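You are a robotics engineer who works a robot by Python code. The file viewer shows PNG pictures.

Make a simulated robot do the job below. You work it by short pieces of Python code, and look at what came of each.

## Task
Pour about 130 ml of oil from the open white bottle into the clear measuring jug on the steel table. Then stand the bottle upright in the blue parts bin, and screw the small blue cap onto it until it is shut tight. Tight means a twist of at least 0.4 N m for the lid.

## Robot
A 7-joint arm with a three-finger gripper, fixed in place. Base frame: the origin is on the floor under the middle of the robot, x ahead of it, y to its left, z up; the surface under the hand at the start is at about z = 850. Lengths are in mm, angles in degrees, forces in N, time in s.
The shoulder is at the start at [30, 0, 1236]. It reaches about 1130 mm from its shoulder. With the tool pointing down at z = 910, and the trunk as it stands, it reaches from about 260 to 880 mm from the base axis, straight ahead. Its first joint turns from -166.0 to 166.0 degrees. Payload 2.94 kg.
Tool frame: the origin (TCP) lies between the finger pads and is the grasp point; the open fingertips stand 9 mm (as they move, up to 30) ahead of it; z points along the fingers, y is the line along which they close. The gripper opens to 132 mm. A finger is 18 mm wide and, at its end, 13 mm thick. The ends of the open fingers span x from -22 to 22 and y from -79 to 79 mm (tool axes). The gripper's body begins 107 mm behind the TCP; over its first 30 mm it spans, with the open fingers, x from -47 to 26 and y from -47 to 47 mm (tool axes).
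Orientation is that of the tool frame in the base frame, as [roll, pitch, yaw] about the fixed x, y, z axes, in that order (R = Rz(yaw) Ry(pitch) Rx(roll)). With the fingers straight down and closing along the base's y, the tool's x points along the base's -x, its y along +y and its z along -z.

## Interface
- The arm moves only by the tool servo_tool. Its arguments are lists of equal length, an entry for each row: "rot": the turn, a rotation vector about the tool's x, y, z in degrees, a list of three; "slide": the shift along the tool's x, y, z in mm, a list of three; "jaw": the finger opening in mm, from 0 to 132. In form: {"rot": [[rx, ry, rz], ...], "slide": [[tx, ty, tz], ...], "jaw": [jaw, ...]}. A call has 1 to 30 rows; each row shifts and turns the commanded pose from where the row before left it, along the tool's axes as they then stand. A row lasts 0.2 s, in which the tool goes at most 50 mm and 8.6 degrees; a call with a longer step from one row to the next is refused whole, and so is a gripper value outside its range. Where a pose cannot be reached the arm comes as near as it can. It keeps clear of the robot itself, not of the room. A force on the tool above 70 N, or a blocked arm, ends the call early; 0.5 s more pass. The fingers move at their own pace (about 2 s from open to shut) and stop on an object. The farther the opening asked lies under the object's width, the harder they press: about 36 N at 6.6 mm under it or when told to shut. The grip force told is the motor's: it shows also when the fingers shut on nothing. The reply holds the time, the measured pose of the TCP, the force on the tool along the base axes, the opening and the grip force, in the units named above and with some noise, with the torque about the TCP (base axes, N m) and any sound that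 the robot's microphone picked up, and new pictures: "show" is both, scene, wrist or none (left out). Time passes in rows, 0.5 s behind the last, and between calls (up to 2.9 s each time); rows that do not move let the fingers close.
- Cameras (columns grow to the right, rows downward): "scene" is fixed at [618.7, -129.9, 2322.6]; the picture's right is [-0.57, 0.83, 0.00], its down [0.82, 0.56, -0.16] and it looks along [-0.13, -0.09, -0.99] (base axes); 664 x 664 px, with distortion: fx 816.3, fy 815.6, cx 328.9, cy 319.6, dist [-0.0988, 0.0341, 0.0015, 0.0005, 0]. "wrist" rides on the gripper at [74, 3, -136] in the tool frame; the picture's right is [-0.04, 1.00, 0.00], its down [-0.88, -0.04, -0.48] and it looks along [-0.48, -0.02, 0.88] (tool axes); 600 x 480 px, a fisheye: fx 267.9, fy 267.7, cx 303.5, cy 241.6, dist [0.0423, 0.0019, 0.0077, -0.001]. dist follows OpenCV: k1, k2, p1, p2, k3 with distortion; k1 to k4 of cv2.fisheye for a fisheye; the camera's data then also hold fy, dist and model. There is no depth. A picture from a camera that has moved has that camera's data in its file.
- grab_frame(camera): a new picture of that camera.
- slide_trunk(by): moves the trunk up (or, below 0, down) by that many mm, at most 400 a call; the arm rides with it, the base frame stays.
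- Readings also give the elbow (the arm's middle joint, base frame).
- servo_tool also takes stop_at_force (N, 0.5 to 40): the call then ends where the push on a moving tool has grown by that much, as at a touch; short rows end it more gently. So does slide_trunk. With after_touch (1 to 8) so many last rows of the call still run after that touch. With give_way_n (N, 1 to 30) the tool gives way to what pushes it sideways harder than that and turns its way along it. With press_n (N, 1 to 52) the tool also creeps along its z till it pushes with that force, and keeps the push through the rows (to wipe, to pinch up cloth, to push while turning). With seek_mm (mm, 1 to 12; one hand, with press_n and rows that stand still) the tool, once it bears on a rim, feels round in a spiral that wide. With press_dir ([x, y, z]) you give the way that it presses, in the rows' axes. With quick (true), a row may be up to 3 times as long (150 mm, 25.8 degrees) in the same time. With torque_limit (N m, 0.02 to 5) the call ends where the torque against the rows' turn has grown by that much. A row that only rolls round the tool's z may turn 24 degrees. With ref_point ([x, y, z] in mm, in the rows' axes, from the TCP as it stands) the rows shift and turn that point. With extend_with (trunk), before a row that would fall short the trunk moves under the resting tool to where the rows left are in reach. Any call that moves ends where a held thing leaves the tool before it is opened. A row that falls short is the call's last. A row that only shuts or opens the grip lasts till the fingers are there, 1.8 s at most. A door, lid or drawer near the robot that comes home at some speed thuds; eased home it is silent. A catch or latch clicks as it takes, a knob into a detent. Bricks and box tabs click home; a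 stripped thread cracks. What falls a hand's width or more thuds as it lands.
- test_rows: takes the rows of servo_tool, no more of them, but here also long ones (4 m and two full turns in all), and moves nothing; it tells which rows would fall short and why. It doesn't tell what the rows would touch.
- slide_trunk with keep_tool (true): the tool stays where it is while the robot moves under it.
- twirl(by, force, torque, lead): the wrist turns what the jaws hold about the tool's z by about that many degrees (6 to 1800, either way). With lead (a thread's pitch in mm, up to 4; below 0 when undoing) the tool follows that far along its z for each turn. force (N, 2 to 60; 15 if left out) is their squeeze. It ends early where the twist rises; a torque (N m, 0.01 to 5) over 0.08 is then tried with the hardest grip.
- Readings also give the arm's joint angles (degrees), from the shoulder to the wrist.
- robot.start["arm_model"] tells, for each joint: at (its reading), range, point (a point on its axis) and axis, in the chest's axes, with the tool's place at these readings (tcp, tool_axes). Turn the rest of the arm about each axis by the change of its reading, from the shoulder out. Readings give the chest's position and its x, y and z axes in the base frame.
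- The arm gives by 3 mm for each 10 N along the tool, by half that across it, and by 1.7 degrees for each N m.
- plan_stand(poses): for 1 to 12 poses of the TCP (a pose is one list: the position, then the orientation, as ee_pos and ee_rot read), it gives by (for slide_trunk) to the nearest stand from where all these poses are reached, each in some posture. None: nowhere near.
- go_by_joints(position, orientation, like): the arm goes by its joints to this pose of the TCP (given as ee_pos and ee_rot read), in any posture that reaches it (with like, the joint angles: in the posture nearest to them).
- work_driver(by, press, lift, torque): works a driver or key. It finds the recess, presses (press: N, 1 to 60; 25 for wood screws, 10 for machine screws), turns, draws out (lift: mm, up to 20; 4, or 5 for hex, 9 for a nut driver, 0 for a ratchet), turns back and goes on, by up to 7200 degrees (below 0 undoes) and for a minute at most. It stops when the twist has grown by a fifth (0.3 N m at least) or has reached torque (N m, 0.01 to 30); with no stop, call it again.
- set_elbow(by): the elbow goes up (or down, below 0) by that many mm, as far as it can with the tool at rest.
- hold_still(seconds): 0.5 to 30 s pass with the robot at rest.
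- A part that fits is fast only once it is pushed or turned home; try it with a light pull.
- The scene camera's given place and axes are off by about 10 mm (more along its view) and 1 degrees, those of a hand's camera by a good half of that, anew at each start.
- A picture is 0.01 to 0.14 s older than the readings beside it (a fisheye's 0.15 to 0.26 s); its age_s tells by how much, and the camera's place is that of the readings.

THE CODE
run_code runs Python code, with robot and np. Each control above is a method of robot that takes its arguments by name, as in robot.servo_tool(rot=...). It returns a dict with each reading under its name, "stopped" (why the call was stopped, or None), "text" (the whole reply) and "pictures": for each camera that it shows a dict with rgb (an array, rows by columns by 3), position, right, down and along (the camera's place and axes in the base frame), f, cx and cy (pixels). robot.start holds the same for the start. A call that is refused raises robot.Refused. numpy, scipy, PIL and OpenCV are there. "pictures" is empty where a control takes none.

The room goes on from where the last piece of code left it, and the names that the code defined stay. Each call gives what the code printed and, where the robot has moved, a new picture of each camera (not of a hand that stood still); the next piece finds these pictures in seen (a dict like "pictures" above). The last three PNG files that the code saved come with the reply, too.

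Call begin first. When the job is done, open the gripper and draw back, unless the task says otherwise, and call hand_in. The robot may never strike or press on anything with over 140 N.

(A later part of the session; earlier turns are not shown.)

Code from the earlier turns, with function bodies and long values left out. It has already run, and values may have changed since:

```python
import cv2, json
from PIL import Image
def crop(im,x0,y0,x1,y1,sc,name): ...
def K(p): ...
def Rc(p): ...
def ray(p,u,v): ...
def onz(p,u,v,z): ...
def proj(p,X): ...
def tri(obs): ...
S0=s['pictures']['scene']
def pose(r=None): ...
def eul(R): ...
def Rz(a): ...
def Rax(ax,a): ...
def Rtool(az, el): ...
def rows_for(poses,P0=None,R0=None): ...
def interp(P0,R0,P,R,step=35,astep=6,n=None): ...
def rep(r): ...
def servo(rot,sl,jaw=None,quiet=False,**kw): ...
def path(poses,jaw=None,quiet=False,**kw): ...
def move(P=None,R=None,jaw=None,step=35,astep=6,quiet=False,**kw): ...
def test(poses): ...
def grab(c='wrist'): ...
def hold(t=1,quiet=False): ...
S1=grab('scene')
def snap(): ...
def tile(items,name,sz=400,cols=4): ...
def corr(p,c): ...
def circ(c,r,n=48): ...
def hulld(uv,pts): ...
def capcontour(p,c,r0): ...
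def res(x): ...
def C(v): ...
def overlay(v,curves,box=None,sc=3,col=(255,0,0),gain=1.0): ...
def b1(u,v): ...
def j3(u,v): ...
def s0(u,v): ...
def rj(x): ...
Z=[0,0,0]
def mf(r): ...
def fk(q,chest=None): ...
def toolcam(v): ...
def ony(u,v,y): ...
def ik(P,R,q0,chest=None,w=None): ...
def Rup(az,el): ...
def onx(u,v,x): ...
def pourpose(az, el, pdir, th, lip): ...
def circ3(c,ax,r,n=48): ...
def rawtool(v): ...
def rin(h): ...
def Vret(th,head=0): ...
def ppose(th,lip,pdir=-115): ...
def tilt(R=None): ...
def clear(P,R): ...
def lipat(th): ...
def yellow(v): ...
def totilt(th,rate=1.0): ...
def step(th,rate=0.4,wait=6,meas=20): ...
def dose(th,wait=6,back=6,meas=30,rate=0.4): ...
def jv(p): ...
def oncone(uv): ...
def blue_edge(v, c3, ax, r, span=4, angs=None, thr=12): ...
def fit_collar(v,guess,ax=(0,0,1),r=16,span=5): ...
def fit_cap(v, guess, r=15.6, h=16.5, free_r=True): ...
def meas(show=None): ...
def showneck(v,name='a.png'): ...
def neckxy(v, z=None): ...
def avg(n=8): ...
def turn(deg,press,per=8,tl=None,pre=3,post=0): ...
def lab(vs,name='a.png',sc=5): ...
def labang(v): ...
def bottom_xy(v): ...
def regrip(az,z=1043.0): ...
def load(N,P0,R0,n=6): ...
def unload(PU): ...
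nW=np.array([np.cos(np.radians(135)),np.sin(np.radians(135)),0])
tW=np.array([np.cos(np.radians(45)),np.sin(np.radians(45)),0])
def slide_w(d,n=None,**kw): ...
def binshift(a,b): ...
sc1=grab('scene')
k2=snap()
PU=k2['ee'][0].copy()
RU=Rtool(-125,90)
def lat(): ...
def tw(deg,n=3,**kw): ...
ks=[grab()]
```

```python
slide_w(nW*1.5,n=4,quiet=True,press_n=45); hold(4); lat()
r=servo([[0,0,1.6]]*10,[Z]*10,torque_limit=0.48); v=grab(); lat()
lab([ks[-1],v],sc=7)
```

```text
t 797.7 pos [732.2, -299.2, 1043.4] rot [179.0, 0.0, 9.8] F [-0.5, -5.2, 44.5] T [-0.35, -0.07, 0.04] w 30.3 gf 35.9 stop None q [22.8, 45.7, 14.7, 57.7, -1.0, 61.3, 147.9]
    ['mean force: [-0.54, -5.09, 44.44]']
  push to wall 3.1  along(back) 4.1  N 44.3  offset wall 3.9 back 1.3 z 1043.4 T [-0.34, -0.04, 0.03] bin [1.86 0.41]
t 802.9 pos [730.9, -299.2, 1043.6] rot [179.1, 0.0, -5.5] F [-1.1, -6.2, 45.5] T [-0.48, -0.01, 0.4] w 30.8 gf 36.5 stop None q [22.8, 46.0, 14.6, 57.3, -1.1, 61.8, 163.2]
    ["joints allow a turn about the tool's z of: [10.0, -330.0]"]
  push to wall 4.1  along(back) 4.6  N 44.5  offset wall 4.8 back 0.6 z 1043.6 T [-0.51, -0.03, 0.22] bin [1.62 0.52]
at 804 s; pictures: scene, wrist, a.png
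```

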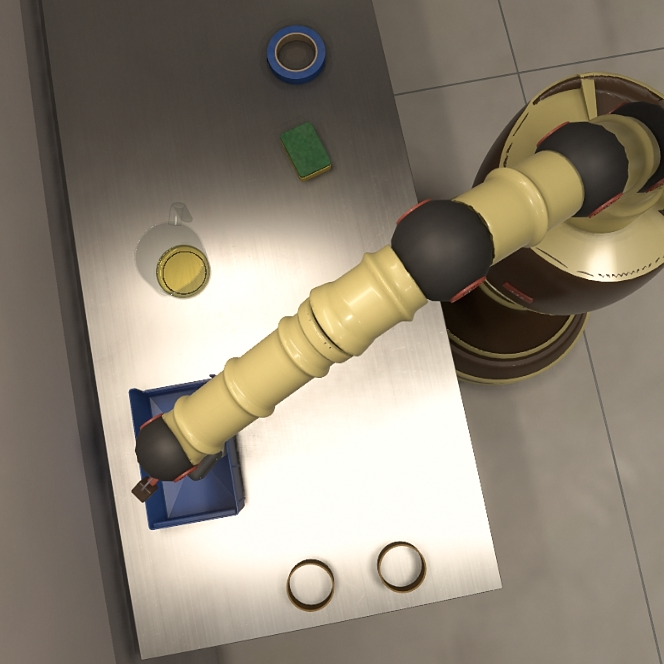

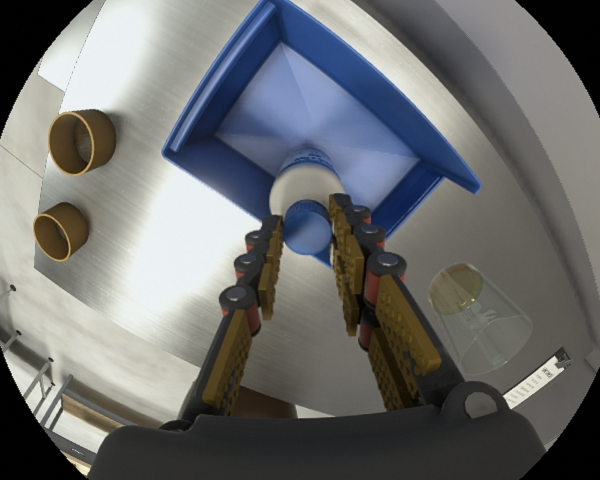

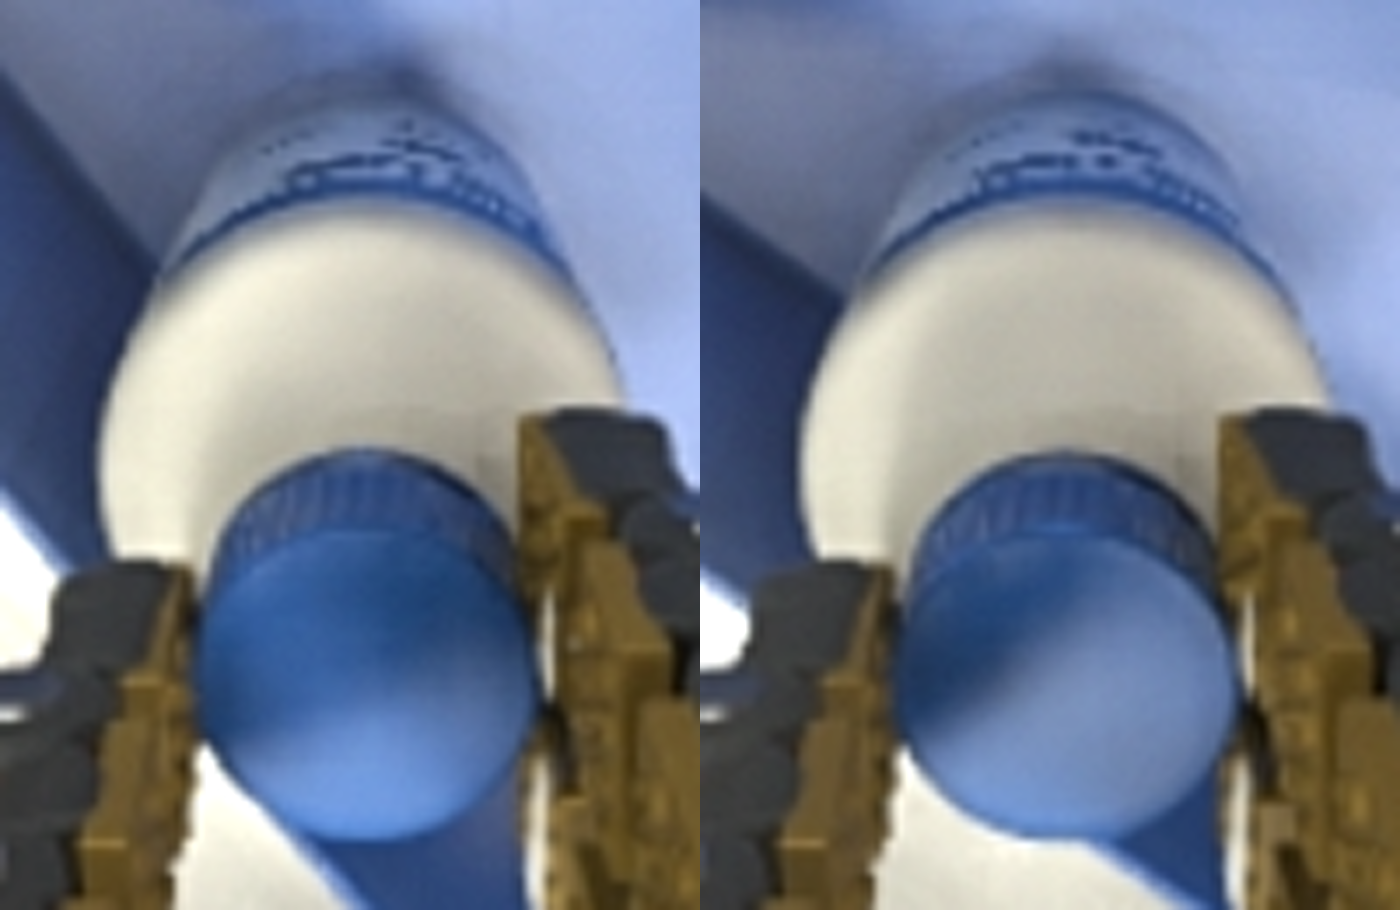

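```python
PU0=PU.copy(); PU=PU+nW*1.0
unload(PU)
k0=regrip(-95); PU,RU=k0['ee']; PU=PU.copy(); RU=Rtool(-95,90)
for N in (15,30,44): load(N,PU,RU)
lat()
slide_w(nW*4+tW*2.5,n=5,quiet=True,press_n=44); F=lat()
if -F@nW<4.5: slide_w(nW*2,n=4,quiet=True,press_n=44); F=lat()
ks=[grab()]
for i in range(3): ks.append(tw(12,n=6))
lab([ks[0],ks[1],ks[-1]])
```

```text
t 806.1 pos [732.2, -300.5, 1042.8] rot [179.6, 0.3, -6.0] F [-2.5, -4.3, 31.7] T [-0.46, 0.12, 0.05] w 30.8 gf 35.8 stop None q [23.1, 46.4, 14.3, 56.9, -0.4, 62.6, 163.0]
    ['mean force: [-1.95, -4.73, 32.38]', "joints allow a turn about the tool's z of: [10.0, -330.0]"]
t 808.4 pos [731.5, -301.6, 1043.5] rot [-180.0, 0.1, -6.3] F [-2.4, -2.7, 14.4] T [-0.28, 0.25, 0.08] w 30.8 gf 35.5 stop None q [23.4, 45.7, 14.6, 57.4, 0.1, 62.2, 162.9]
    ['mean force: [-2.06, -3.05, 15.61]', "joints allow a turn about the tool's z of: [10.0, -330.0]"]
t 810.6 pos [734.3, -301.4, 1042.4] rot [-179.3, -0.1, -6.4] F [-0.4, -0.6, 3.8] T [-0.1, 0.09, 0.0] w 30.8 gf 36.0 stop None q [23.5, 45.3, 14.8, 57.8, 0.8, 61.8, 162.5]
    ['mean force: [-1.06, -0.86, 3.62]', "joints allow a turn about the tool's z of: [10.0, -330.0]"]
t 812.6 pos [733.3, -301.6, 1042.0] rot [-178.9, -0.6, -6.4] F [0.1, -0.2, -0.6] T [-0.01, -0.01, 0.01] w 45.8 gf 0.0 stop None q [23.7, 45.0, 15.0, 58.2, 1.4, 61.2, 162.0]
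    ['mean force: [-0.15, -0.26, 0.79]', "joints allow a turn about the tool's z of: [10.0, -330.0]"]
gripped [ 733.1 -302.7 1042.7] [-179.8    0.3   85.4] (array([-0.48, -0.42, 36.4 ]), np.float64(0.48)) 18.3
t 825.0 pos [733.9, -303.6, 1041.0] rot [-179.8, 0.0, 85.4] F [-0.3, 0.2, 14.5] T [-0.05, -0.02, -0.02] w 30.7 gf 36.2 stop None q [23.4, 45.8, 14.9, 57.0, -0.1, 62.2, 71.3]
    ['mean force: [-0.9, 0.24, 14.55]', "joints allow a turn about the tool's z of: [100.0, -240.0]"]
t 827.4 pos [732.8, -303.6, 1042.2] rot [-179.9, 0.3, 85.4] F [0.1, -2.5, 28.1] T [-0.11, -0.04, 0.0] w 30.7 gf 36.0 stop None q [23.3, 46.2, 14.8, 56.5, -0.3, 62.4, 71.5]
    ['mean force: [-0.94, -1.24, 29.51]', "joints allow a turn about the tool's z of: [100.0, -240.0]"]
t 829.6 pos [732.9, -303.2, 1042.0] rot [-179.9, -0.2, 85.5] F [-1.3, -2.5, 43.5] T [-0.07, 0.0, -0.01] w 30.7 gf 35.7 stop None q [23.4, 46.9, 14.5, 55.8, 0.1, 62.9, 71.2]
    ['mean force: [-0.41, -2.62, 43.85]', "joints allow a turn about the tool's z of: [100.0, -240.0]"]
  push to wall 1.4  along(back) 1.9  N 43.3  offset wall -0.2 back -0.5 z 1042.0 T [-0.06, -0.07, 0.0] bin [2.15 0.98]
  push to wall 4.0  along(back) 3.4  N 44.1  offset wall 2.7 back 1.3 z 1042.0 T [-0.17, -0.13, 0.04] bin [2.25 0.98]
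  push to wall 6.4  along(back) 1.4  N 43.2  offset wall 3.8 back 1.3 z 1041.4 T [-0.18, -0.24, 0.01] bin [2.38 1.01]
Tz 0.29 0.13 Txy [-0.18, -0.16] wall 5.2 back 2.6 N 43.4 | off 6.1 2.4 z 1041.6 [179.7, 0.2, 73.8] bin [2.66 1.05] None
Tz 0.48 0.32 Txy [-0.1, -0.14] wall 5.4 back 3.1 N 43.3 | off 4.0 2.1 z 1042.0 [179.9, 0.1, 62.6] bin [2.92 0.74] None
Tz 0.43 0.22 Txy [-0.18, -0.18] wall 5.4 back 3.0 N 42.9 | off 4.7 2.1 z 1040.9 [179.7, 0.1, 50.3] bin [2.56 1.25] None
at 841 s; pictures: scene, wrist, a.png
```

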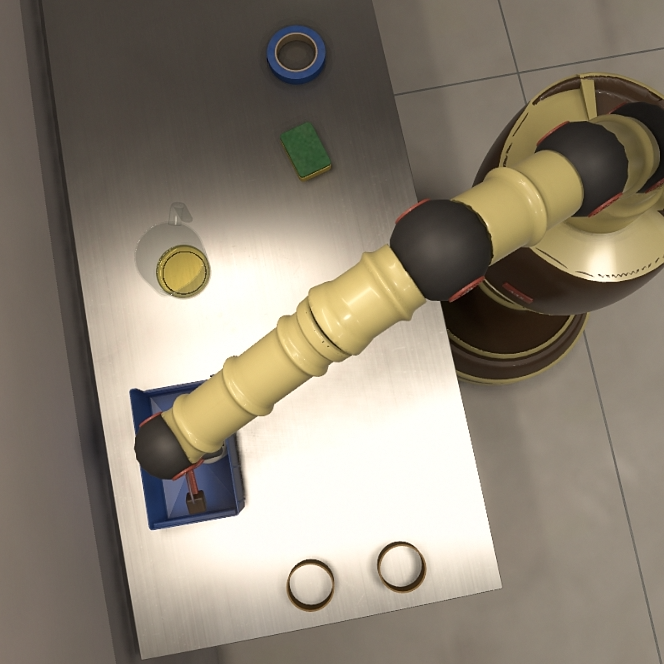

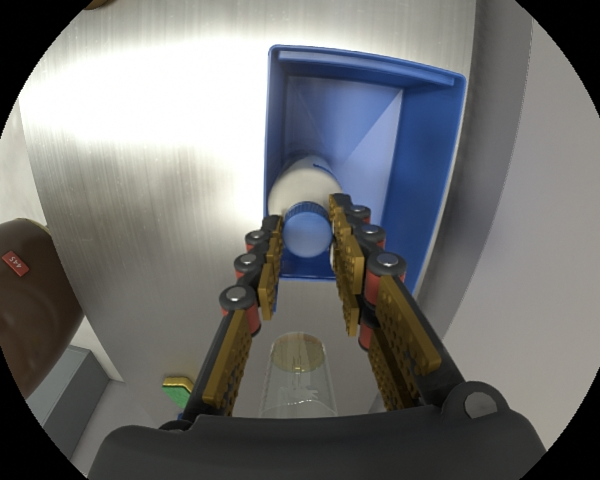

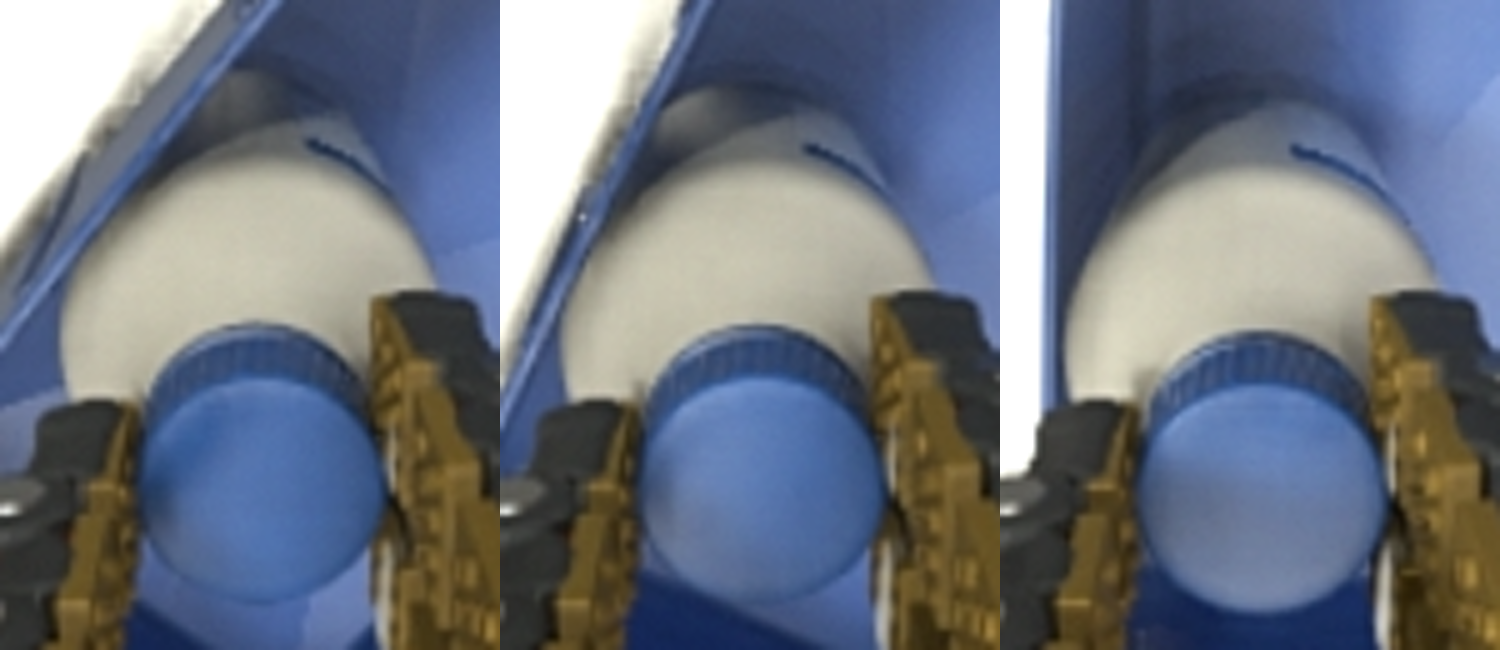

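```python
PU=PU+nW*1.5+tW*1.0
unload(PU)
P,R=pose()
move(P+[0,0,45],R,step=8); e1=snap()
move([700,-270,1130],Rtool(-90,90),jaw=132,astep=7); e2=snap()
Image.fromarray(np.hstack([overlay(rawtool(v),[],(230,100,380,300),5,gain=1.2) for v in (e1,e2)])).save('a.png')
```

```text
t 843.1 pos [732.2, -299.0, 1039.9] rot [-179.9, 0.0, 49.4] F [0.1, -3.5, 32.7] T [-0.16, -0.21, 0.04] w 30.7 gf 35.9 stop None q [23.1, 45.8, 15.1, 56.9, 0.0, 62.1, 107.4]
    ['mean force: [-0.33, -3.11, 31.98]', "joints allow a turn about the tool's z of: [60.0, -280.0]"]
t 845.2 pos [731.9, -299.6, 1041.1] rot [-179.7, -0.3, 49.4] F [-0.3, -0.6, 15.7] T [-0.02, -0.11, 0.04] w 30.7 gf 35.8 stop None q [23.3, 45.3, 15.3, 57.4, 0.4, 61.8, 107.1]
    ['mean force: [-0.36, -1.6, 16.09]', "joints allow a turn about the tool's z of: [60.0, -280.0]"]
t 847.4 pos [730.9, -301.5, 1040.9] rot [-179.7, -0.2, 49.5] F [0.0, -0.1, 3.5] T [-0.01, -0.04, -0.03] w 30.7 gf 35.5 stop None q [23.4, 45.0, 15.4, 57.7, 0.6, 61.8, 106.9]
    ['mean force: [0.76, -0.3, 3.16]', "joints allow a turn about the tool's z of: [60.0, -280.0]"]
t 849.2 pos [730.0, -301.2, 1039.1] rot [180.0, -0.2, 49.2] F [0.2, 0.6, -0.1] T [0.02, -0.02, 0.02] w 45.8 gf 0.0 stop None q [23.4, 44.5, 15.8, 58.3, 0.3, 61.0, 107.1]
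    ['mean force: [0.17, 0.0, 1.04]', "joints allow a turn about the tool's z of: [60.0, -280.0]"]
t 850.8 pos [730.3, -300.2, 1085.5] rot [179.9, -0.2, 49.2] F [0.3, -0.1, 0.9] T [0.01, -0.04, -0.02] w 45.8 gf 0.0 stop None q [23.4, 42.6, 14.1, 57.8, 0.3, 65.0, 107.1]
    ["joints allow a turn about the tool's z of: [60.0, -280.0]"]
t 853.0 pos [698.6, -268.2, 1129.2] rot [180.0, -0.1, 89.9] F [-0.3, -0.5, -1.9] T [0.04, -0.02, 0.01] w 131.7 gf 0.1 stop None q [22.1, 33.8, 15.8, 65.3, 0.2, 64.8, 67.9]
    ["joints allow a turn about the tool's z of: [100.0, -240.0]"]
at 853 s; pictures: scene, wrist, a.png
```

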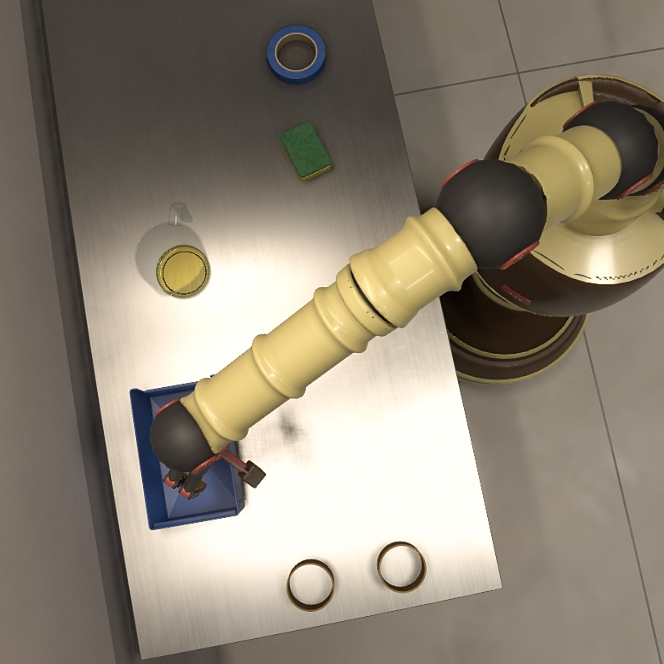

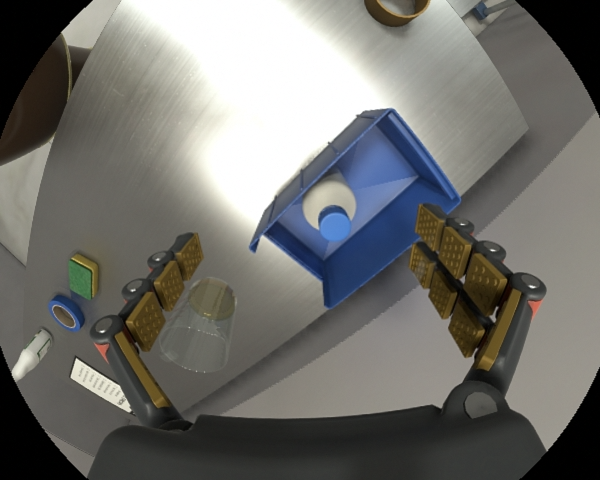

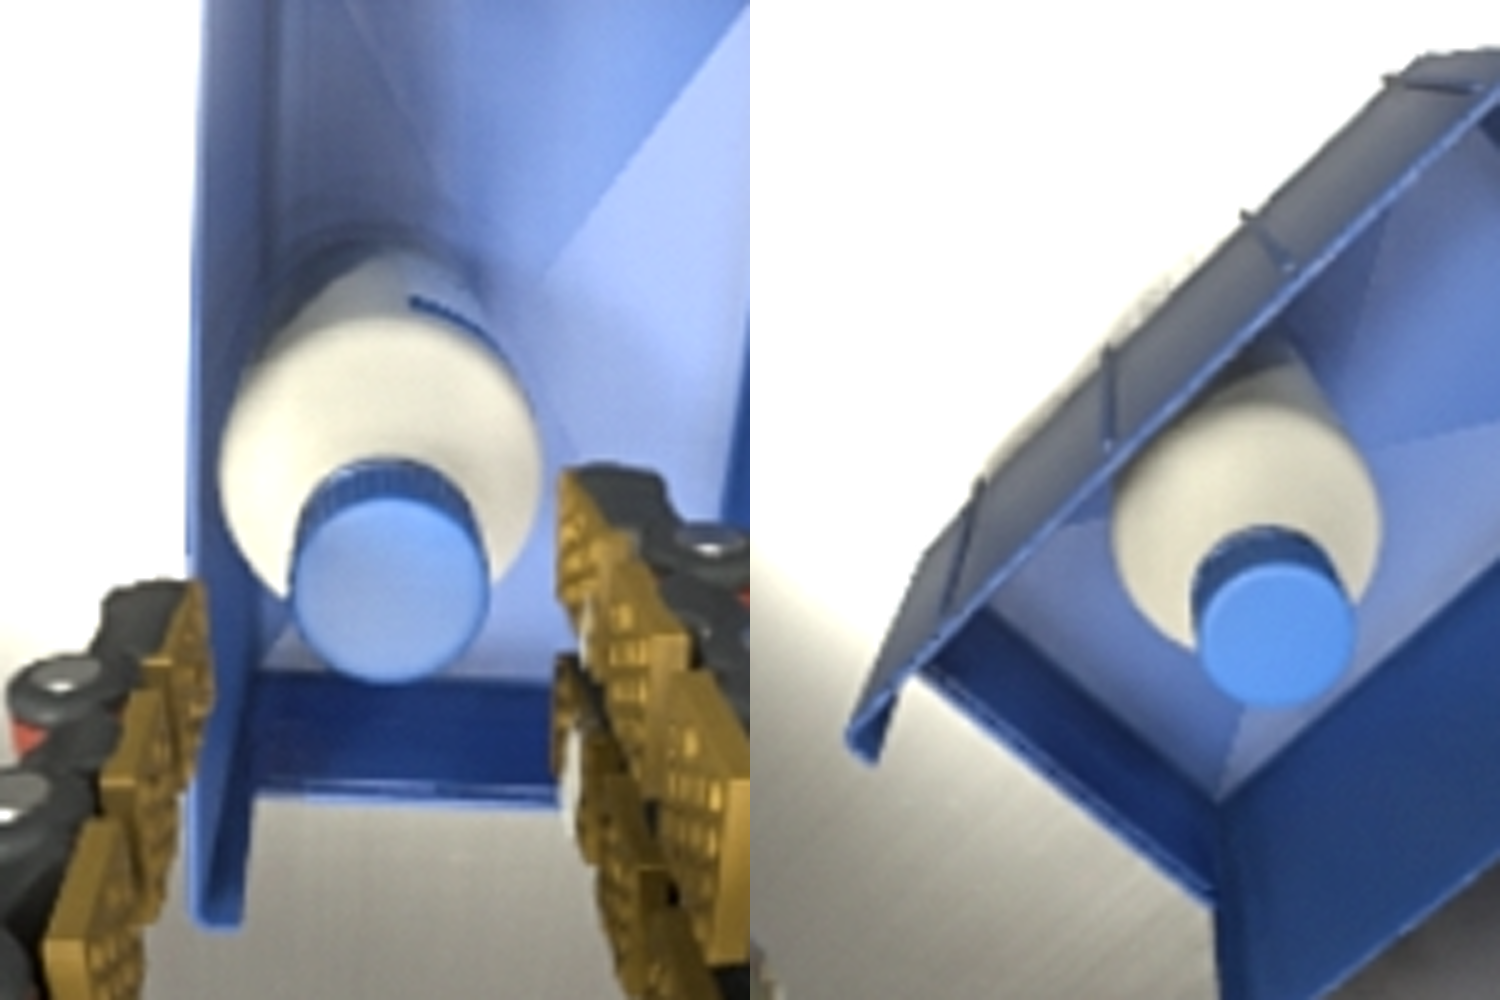

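```python
BF=np.array([731,-304.])
dv=np.array([np.cos(np.radians(-35)),np.sin(np.radians(-35))])
move([*(BF-dv*130),1130],Rtool(-35,62),astep=6,quiet=True)
move([*(BF-dv*105),1010],Rtool(-35,55),step=15); e3=snap()
u=proj(C(e3),[*BF,1005])[0].astype(int); print(u)
Image.fromarray(overlay(e3,[],(u[0]-55,u[1]-45,u[0]+55,u[1]+45),9,gain=1.2)[::-1,::-1]).save('a.png')
move([*(BF-dv*130),1130],Rtool(-35,62),quiet=True)
move([440,-130,1230],Rtool(0,90),astep=6); hold(2)
sf=grab('scene'); print('bin shift',binshift(S0,sf))
Image.fromarray(np.hstack([cv2.resize(x['rgb'][190:540,110:290],None,fx=3,fy=3,interpolation=cv2.INTER_CUBIC) for x in (S1,sf)])).save('b.png')
```

```text
t 859.7 pos [648.5, -242.8, 1011.6] rot [-179.9, 35.1, 144.9] F [0.8, -0.6, 0.7] T [0.05, -0.04, 0.01] w 131.7 gf 0.1 stop None q [17.6, -1.4, 65.5, 75.9, -59.6, 11.7, 73.6]
    ["joints allow a turn about the tool's z of: [130.0, -310.0]"]
[308 286]
t 864.2 pos [438.7, -129.9, 1231.6] rot [-179.8, 0.3, 179.9] F [-0.2, -0.1, 0.5] T [-0.02, -0.01, 0.0] w 131.7 gf 0.1 stop None q [17.7, -8.3, 18.0, 110.6, 0.0, 59.3, -17.5]
    ["joints allow a turn about the tool's z of: [190.0, -150.0]"]
t 866.2 pos [438.6, -129.9, 1231.8] rot [-179.8, 0.3, 179.9] F [1.0, -0.5, 0.2] T [0.01, 0.0, 0.01] w 131.7 gf 0.0 stop None q [17.7, -8.3, 18.0, 110.6, -0.1, 59.3, -17.5]
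    ['mean force: [-0.02, 0.14, -0.14]']
bin shift [2.11 1.39]
at 866 s; pictures: scene, wrist, a.png, b.png
```

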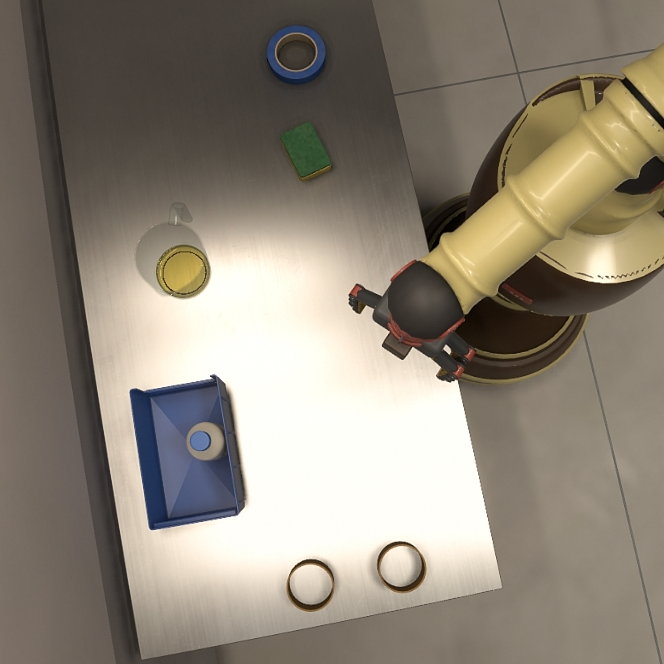

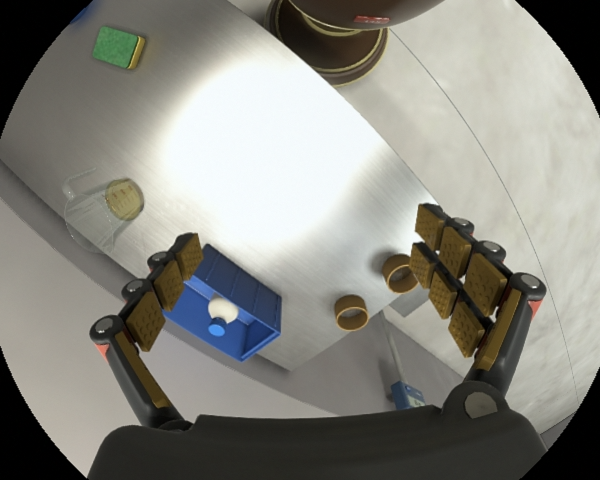

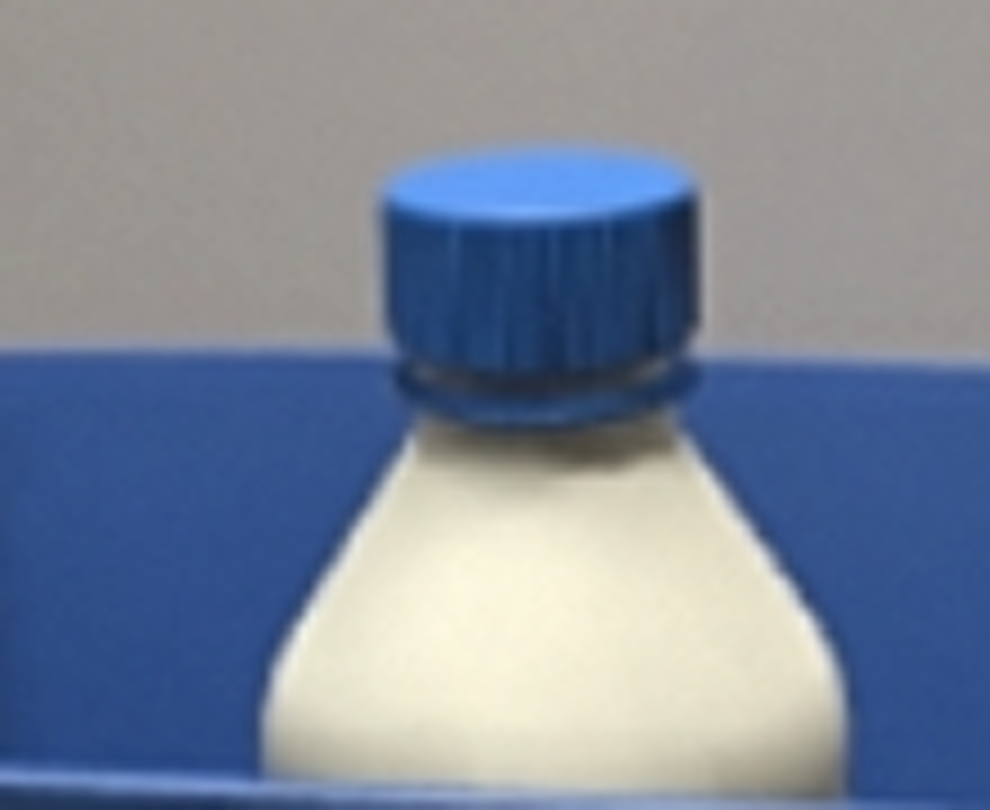

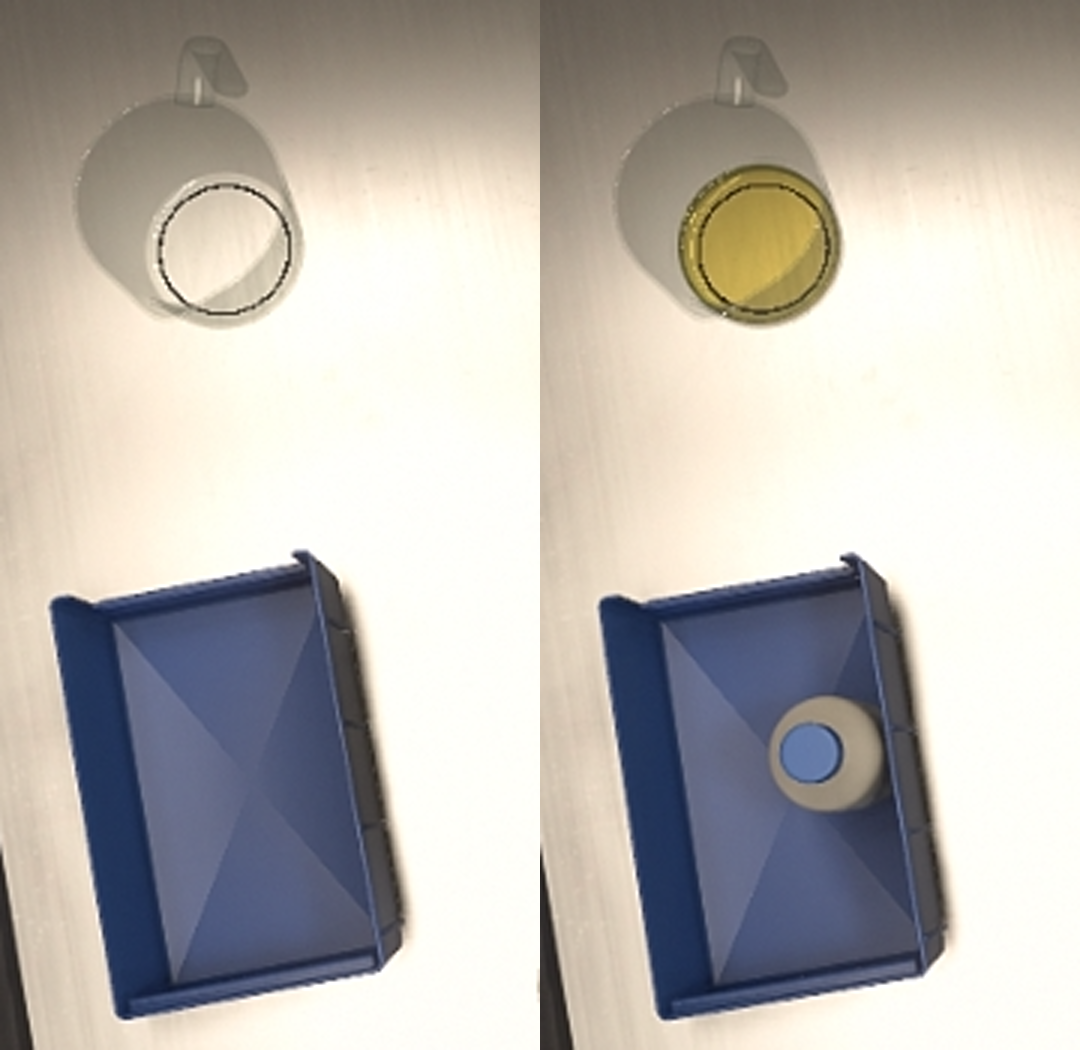

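Request:
hand_in()

```text
Handed in.
```

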